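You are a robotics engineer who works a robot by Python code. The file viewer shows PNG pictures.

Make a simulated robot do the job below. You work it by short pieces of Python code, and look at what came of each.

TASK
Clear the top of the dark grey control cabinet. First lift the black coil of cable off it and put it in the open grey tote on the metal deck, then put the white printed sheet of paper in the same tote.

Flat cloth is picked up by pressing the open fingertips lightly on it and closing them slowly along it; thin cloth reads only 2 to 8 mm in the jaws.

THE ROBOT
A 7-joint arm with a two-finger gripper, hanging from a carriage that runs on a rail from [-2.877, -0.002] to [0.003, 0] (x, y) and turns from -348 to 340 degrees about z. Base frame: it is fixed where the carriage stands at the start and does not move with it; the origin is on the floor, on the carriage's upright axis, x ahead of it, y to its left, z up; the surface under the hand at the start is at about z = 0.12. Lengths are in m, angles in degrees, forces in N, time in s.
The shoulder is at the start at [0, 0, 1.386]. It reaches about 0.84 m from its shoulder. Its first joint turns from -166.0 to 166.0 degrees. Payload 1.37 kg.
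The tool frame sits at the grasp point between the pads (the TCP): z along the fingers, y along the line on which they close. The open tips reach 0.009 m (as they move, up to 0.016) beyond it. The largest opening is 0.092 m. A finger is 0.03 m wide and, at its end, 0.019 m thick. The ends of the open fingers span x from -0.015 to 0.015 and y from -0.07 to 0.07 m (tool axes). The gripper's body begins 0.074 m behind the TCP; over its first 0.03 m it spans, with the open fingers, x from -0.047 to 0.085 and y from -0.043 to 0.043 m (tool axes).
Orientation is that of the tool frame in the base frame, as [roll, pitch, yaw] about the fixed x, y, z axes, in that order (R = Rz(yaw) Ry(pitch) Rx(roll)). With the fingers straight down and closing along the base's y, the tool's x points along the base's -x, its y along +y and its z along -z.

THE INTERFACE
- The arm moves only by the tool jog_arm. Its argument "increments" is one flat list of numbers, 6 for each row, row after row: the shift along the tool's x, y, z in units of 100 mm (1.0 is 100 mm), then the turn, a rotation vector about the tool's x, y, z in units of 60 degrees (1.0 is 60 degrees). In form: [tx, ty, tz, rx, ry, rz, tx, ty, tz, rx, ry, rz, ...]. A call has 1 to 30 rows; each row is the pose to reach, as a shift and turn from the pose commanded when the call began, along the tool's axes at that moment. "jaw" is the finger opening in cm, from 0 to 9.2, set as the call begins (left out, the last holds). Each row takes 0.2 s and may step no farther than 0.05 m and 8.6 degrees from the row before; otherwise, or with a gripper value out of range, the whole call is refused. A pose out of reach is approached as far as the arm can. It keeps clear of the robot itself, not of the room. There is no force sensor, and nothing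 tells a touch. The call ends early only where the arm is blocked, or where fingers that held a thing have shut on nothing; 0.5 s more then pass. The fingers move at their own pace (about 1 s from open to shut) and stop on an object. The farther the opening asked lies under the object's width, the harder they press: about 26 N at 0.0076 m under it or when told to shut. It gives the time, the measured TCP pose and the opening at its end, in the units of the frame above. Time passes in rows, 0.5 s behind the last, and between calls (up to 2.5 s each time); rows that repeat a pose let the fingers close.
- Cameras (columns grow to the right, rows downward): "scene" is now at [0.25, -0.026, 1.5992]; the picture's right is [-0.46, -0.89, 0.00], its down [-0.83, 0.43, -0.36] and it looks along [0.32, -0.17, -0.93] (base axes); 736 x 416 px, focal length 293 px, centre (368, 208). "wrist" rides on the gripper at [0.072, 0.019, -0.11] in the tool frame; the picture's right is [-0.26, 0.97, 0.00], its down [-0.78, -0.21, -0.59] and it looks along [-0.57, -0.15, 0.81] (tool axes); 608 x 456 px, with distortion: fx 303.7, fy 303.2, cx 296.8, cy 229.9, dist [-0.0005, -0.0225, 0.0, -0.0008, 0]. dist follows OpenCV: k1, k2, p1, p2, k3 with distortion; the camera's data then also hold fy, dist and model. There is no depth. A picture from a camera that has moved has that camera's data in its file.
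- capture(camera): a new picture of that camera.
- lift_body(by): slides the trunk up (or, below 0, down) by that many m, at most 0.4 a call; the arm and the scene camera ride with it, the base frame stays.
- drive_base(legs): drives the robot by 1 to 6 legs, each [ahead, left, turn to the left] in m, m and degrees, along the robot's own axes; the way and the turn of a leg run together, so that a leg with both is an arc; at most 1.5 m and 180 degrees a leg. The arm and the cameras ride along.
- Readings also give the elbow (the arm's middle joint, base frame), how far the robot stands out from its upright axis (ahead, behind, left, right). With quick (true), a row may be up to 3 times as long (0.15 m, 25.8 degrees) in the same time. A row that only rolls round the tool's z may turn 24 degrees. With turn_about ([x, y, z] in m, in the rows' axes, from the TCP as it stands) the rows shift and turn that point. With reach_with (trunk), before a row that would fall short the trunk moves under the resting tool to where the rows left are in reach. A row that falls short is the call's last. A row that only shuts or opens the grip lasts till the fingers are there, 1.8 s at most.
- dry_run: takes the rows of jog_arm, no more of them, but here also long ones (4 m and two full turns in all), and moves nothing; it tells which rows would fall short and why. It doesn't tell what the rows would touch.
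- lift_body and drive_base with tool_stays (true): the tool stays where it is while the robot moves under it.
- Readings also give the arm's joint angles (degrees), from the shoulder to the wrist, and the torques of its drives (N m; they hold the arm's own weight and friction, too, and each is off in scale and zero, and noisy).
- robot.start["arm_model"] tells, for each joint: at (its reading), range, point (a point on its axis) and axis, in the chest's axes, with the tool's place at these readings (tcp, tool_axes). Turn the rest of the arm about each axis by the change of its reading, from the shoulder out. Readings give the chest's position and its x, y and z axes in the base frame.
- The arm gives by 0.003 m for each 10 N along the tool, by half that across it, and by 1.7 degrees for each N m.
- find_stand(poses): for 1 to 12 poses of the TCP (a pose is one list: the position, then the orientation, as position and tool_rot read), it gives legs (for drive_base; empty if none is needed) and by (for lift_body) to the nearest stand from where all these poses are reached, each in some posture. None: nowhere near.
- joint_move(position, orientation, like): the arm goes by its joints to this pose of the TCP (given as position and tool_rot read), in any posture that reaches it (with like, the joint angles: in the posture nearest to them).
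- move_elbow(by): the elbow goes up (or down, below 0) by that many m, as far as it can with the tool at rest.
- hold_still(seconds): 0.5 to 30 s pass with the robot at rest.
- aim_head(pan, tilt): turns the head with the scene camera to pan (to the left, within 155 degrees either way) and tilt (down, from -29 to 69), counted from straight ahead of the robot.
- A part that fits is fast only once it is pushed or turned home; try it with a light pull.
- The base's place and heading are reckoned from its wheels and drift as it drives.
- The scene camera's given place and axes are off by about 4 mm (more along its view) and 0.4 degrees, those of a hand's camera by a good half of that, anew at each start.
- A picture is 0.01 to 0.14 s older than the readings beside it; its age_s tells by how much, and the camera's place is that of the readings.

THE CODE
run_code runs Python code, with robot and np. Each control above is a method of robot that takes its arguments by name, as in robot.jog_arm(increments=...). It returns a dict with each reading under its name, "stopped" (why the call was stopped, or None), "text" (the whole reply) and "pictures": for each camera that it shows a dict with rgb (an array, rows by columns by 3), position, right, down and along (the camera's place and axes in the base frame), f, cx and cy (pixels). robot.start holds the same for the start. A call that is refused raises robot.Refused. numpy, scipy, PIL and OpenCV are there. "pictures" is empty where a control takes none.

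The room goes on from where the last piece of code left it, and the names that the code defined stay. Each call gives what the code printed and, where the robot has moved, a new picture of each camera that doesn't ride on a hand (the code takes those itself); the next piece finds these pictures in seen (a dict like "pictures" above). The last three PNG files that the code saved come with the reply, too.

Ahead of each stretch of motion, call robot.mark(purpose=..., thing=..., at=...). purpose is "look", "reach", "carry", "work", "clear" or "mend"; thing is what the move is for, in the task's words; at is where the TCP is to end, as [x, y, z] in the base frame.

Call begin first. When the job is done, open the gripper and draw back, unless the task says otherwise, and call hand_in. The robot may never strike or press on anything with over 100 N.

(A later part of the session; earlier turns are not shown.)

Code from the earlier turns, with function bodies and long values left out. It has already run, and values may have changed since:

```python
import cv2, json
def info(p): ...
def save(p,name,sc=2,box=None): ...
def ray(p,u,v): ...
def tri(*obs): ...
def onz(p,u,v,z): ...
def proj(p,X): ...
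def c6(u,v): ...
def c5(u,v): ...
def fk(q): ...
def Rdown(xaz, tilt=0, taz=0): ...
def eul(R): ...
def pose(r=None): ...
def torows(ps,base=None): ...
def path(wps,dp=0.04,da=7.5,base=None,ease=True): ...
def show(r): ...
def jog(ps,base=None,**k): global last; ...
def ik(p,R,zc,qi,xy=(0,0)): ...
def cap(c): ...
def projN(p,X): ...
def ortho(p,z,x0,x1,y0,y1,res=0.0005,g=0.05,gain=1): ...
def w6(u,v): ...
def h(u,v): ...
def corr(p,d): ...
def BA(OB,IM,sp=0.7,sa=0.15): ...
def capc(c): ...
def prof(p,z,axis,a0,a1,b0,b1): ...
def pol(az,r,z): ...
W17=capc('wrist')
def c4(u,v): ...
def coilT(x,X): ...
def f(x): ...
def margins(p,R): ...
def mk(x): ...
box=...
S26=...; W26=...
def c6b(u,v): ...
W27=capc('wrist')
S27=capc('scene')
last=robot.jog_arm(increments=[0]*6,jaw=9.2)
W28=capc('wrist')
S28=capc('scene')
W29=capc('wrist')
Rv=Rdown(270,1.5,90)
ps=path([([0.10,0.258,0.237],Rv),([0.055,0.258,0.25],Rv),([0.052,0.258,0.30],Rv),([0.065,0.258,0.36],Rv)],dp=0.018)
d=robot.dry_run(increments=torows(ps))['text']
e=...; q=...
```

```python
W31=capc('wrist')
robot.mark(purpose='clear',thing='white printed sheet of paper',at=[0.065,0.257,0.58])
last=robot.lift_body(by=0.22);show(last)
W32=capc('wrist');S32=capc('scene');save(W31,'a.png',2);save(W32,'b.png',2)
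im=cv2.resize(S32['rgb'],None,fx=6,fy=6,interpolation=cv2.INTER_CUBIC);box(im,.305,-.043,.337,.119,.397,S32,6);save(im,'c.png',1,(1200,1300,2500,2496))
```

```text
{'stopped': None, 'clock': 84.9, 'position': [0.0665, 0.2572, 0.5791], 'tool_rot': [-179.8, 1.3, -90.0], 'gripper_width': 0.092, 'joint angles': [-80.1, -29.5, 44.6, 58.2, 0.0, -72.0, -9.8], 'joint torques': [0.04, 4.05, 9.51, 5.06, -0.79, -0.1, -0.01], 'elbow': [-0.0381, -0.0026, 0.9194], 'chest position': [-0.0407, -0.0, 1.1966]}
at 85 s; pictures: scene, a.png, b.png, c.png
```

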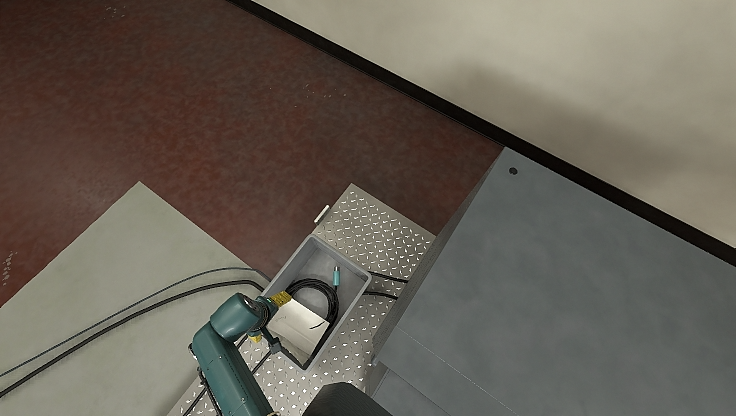

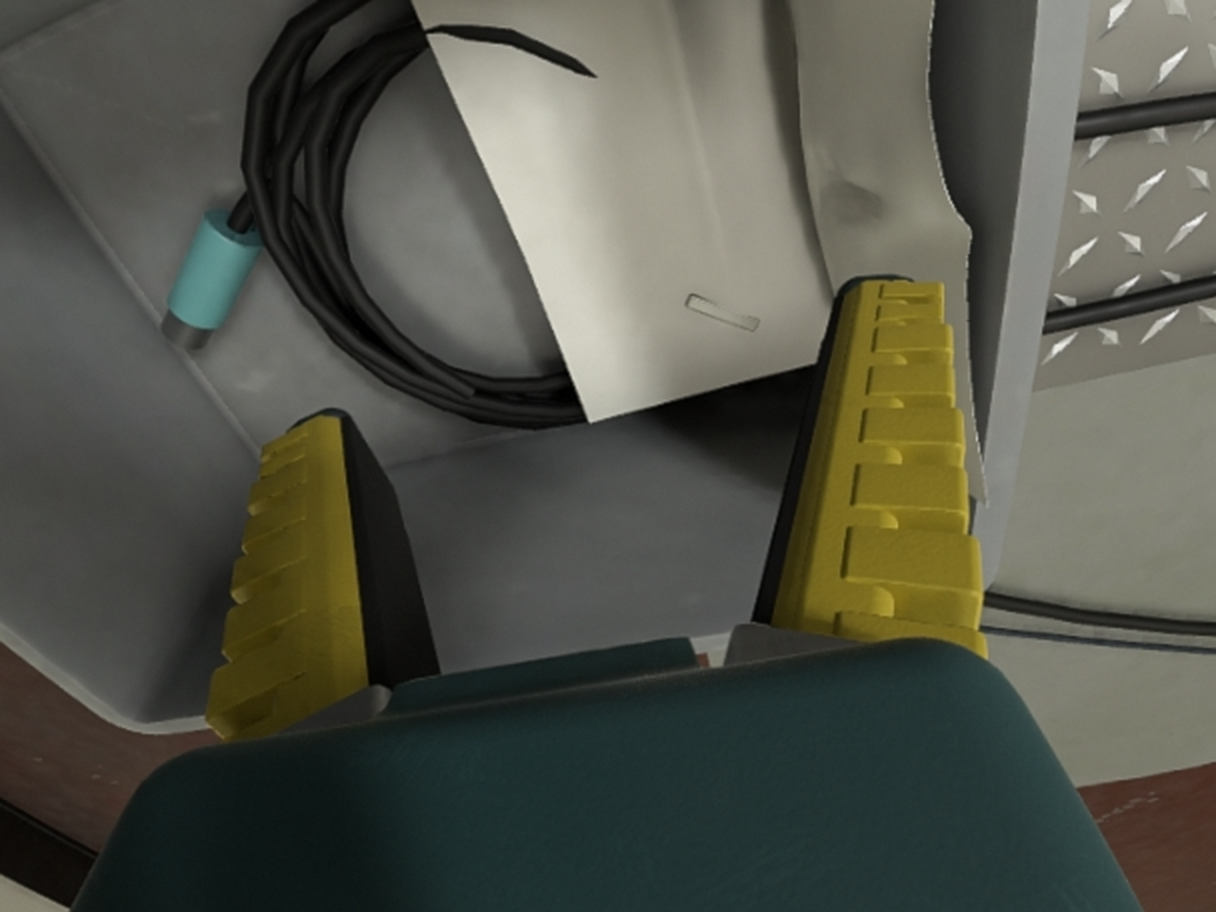

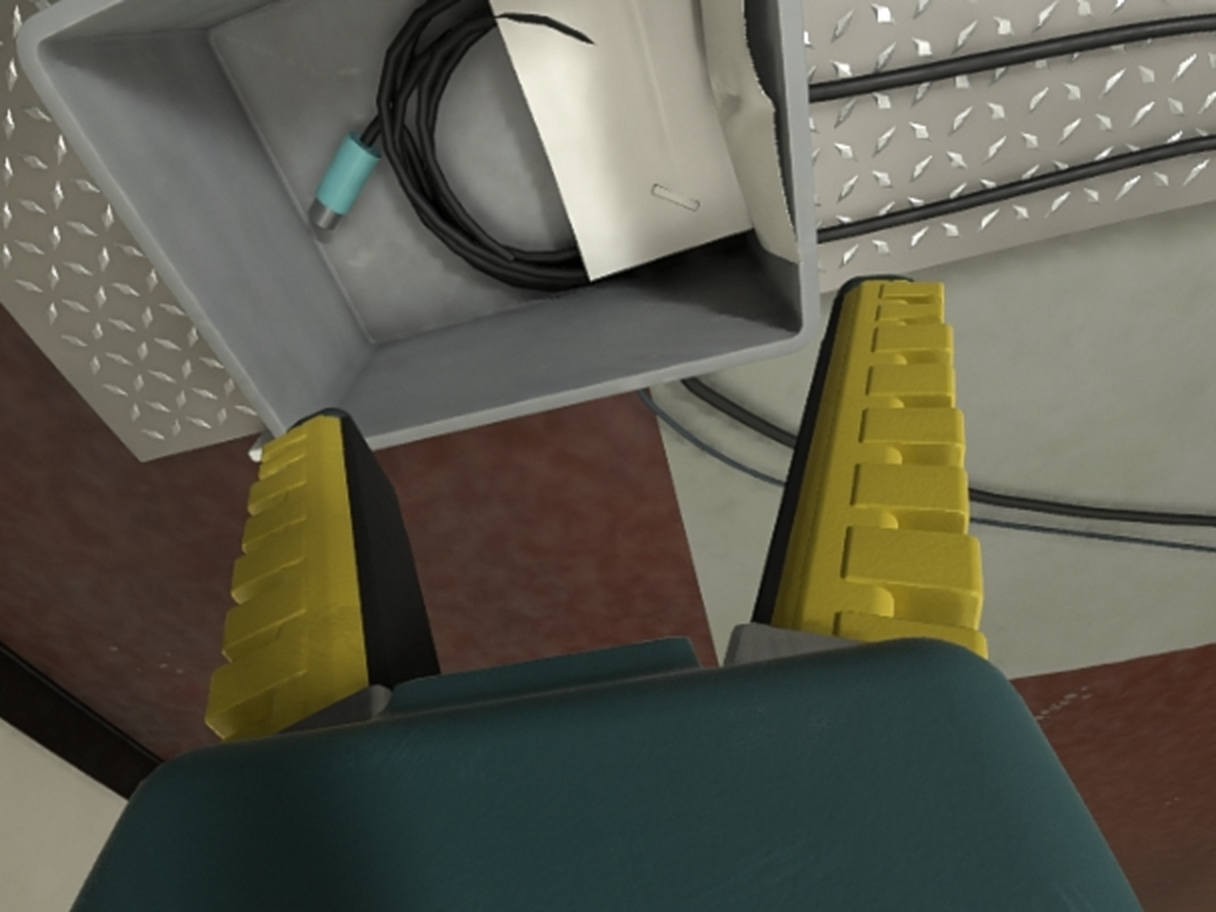

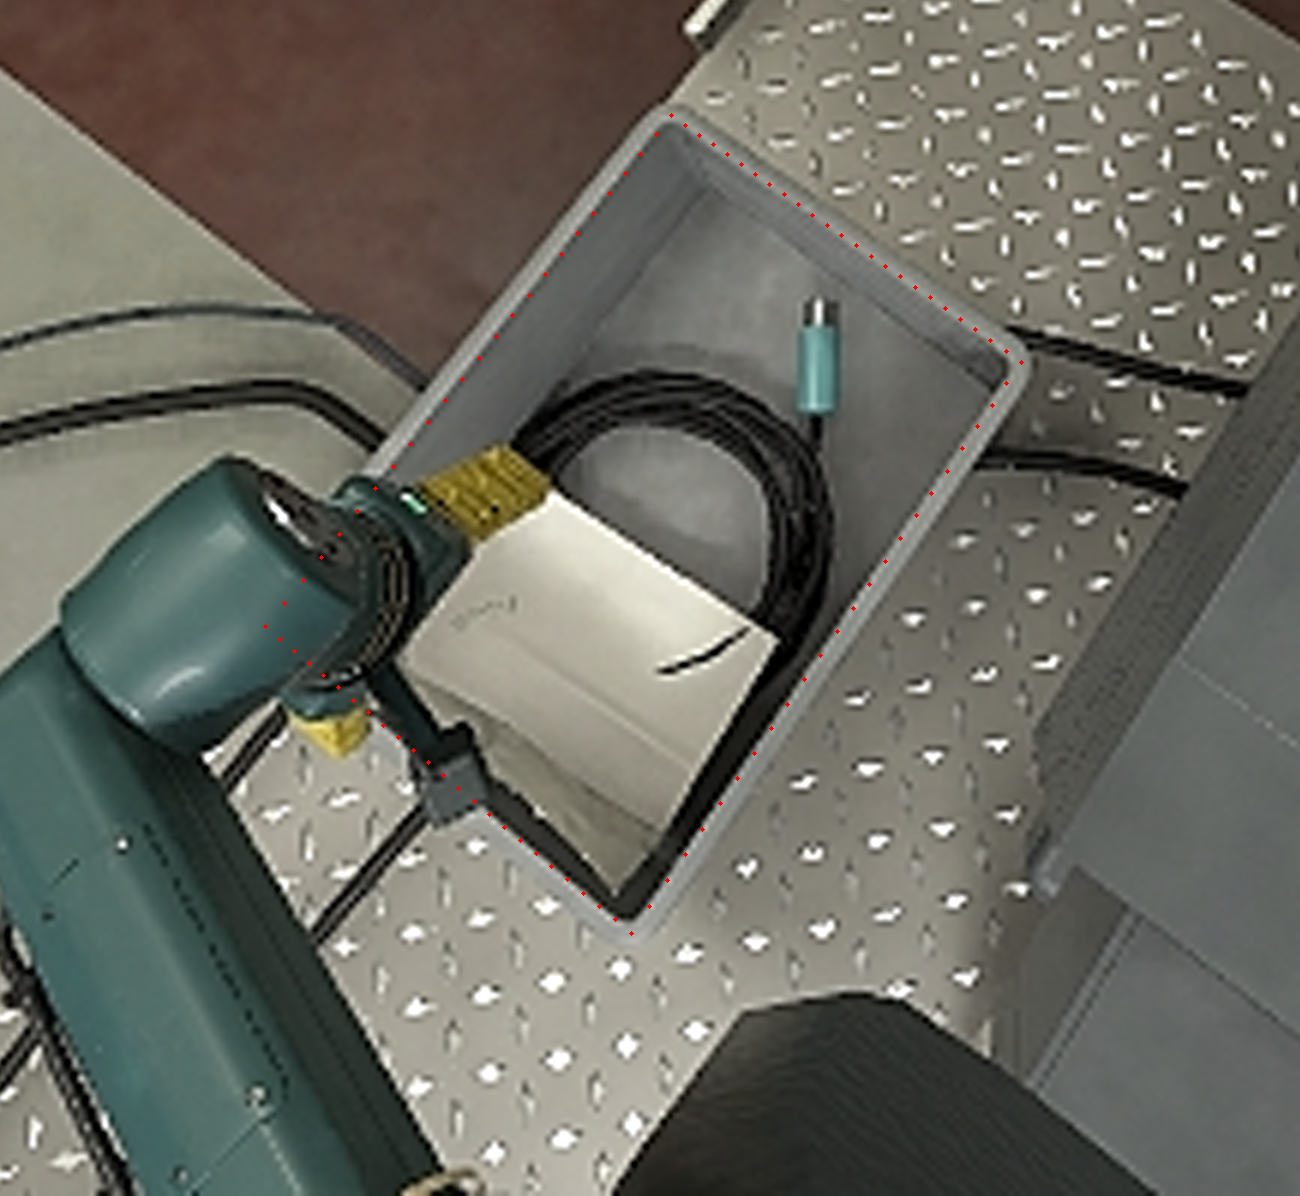

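```python
print('far top corner',tri((W31,*h(987,505)),(W32,*h(798,264))))
print('edge middle',tri((W31,*h(971,231)),(W32,*h(775,110))))
print('low corner',tri((W31,*h(590,422)),(W32,*h(590,281))))
print('rim corner',tri((W31,*h(135,722)),(W26,*h(398,449))),tri((W32,*h(800,331)),(W26,*h(985,332)),(W17,*h(307,45))))
W33=capc('wrist');print(np.abs(cv2.GaussianBlur(W33['rgb'],(7,7),2).astype(int)-cv2.GaussianBlur(W32['rgb'],(7,7),2)).mean())
save(W31,'a.png',8,(440,190,540,320));save(W33,'b.png',7,(310,0,450,190))
```

```text
far top corner (array([-0.0415,  0.3433,  0.3241]), [0.0009, 0.0009])
edge middle (array([-0.0404,  0.2611,  0.3002]), [0.0006, 0.0006])
low corner (array([0.1005, 0.3789, 0.1691]), [0.0002, 0.0002])
rim corner (array([0.3285, 0.3892, 0.3174]), [0.0012, 0.0012]) (array([-0.0417,  0.395 ,  0.3133]), [0.0004, 0.0005, 0.0001])
2.000288550323176
at 85 s; pictures: a.png, b.png
```

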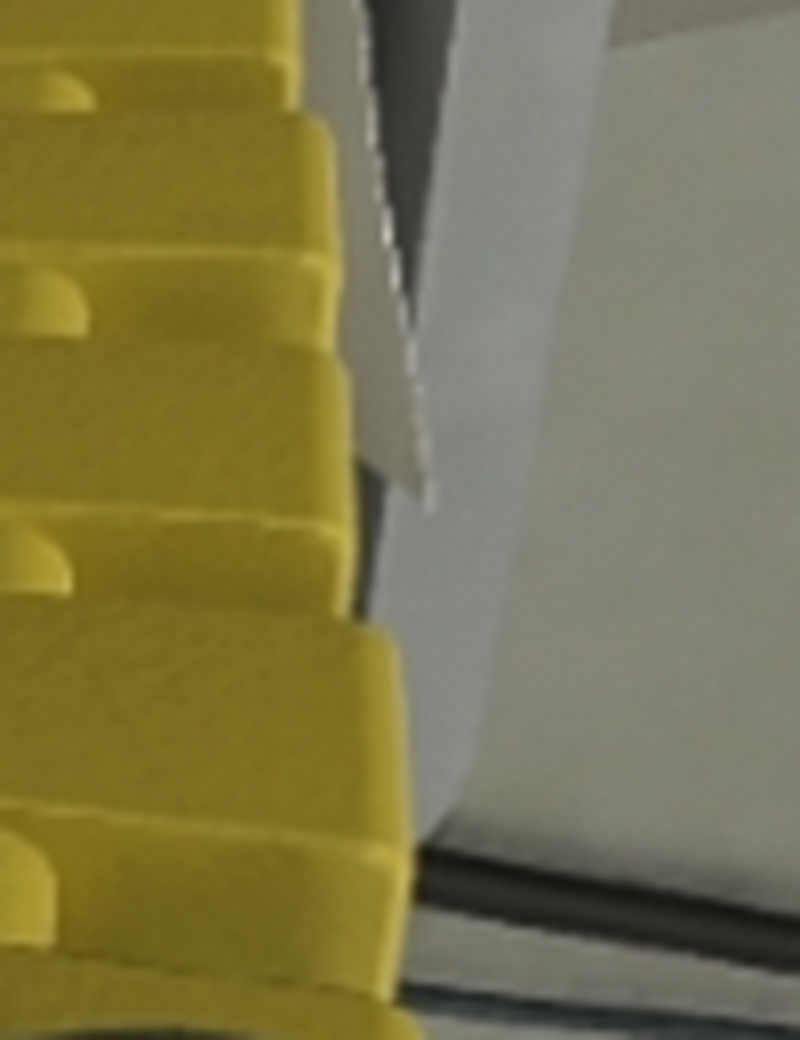

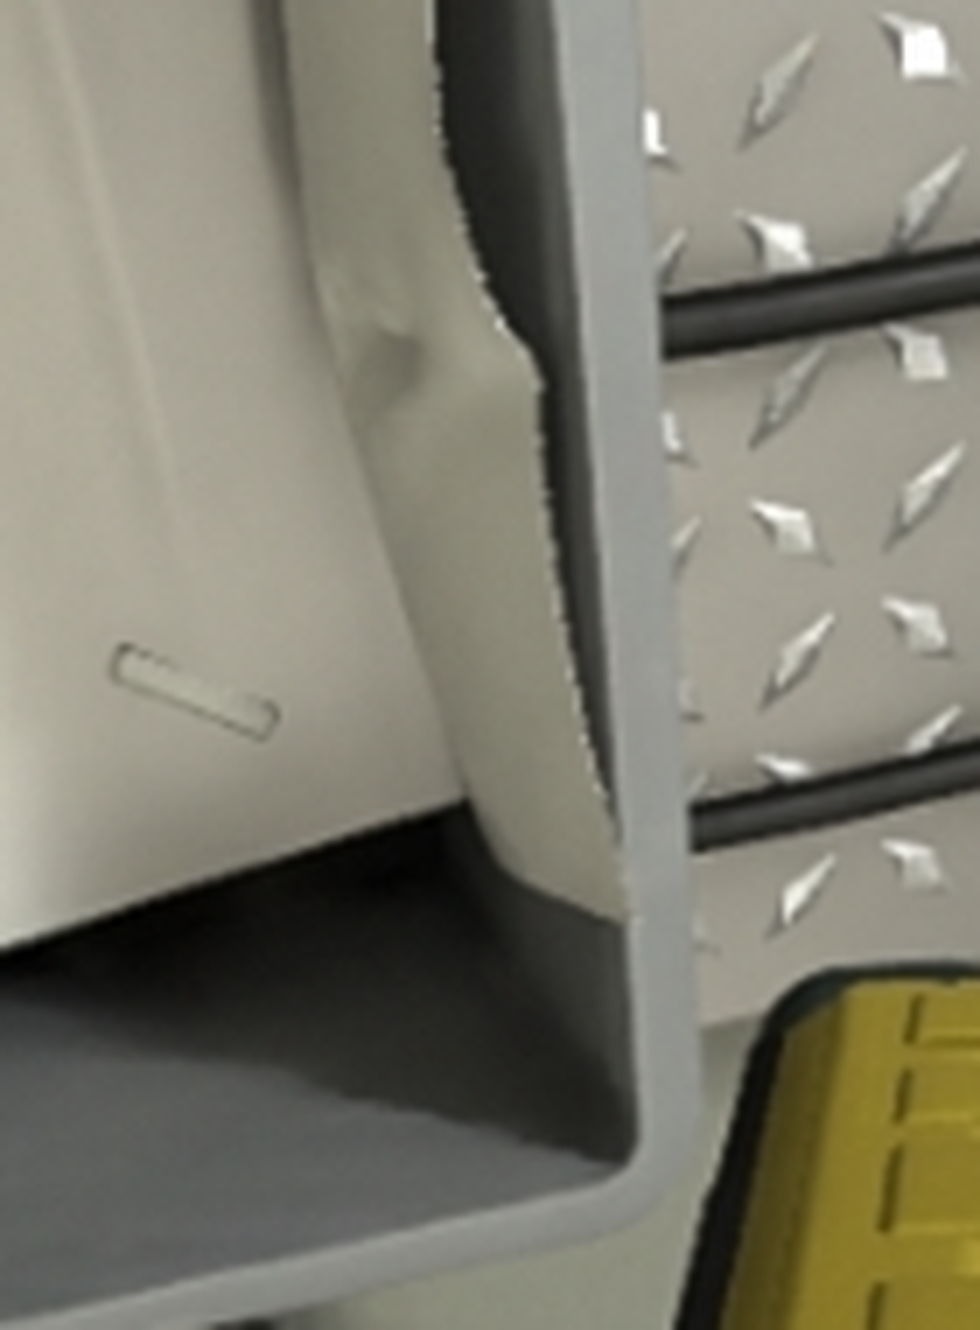

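Request:
hand_in()

```text
Handed in.
```

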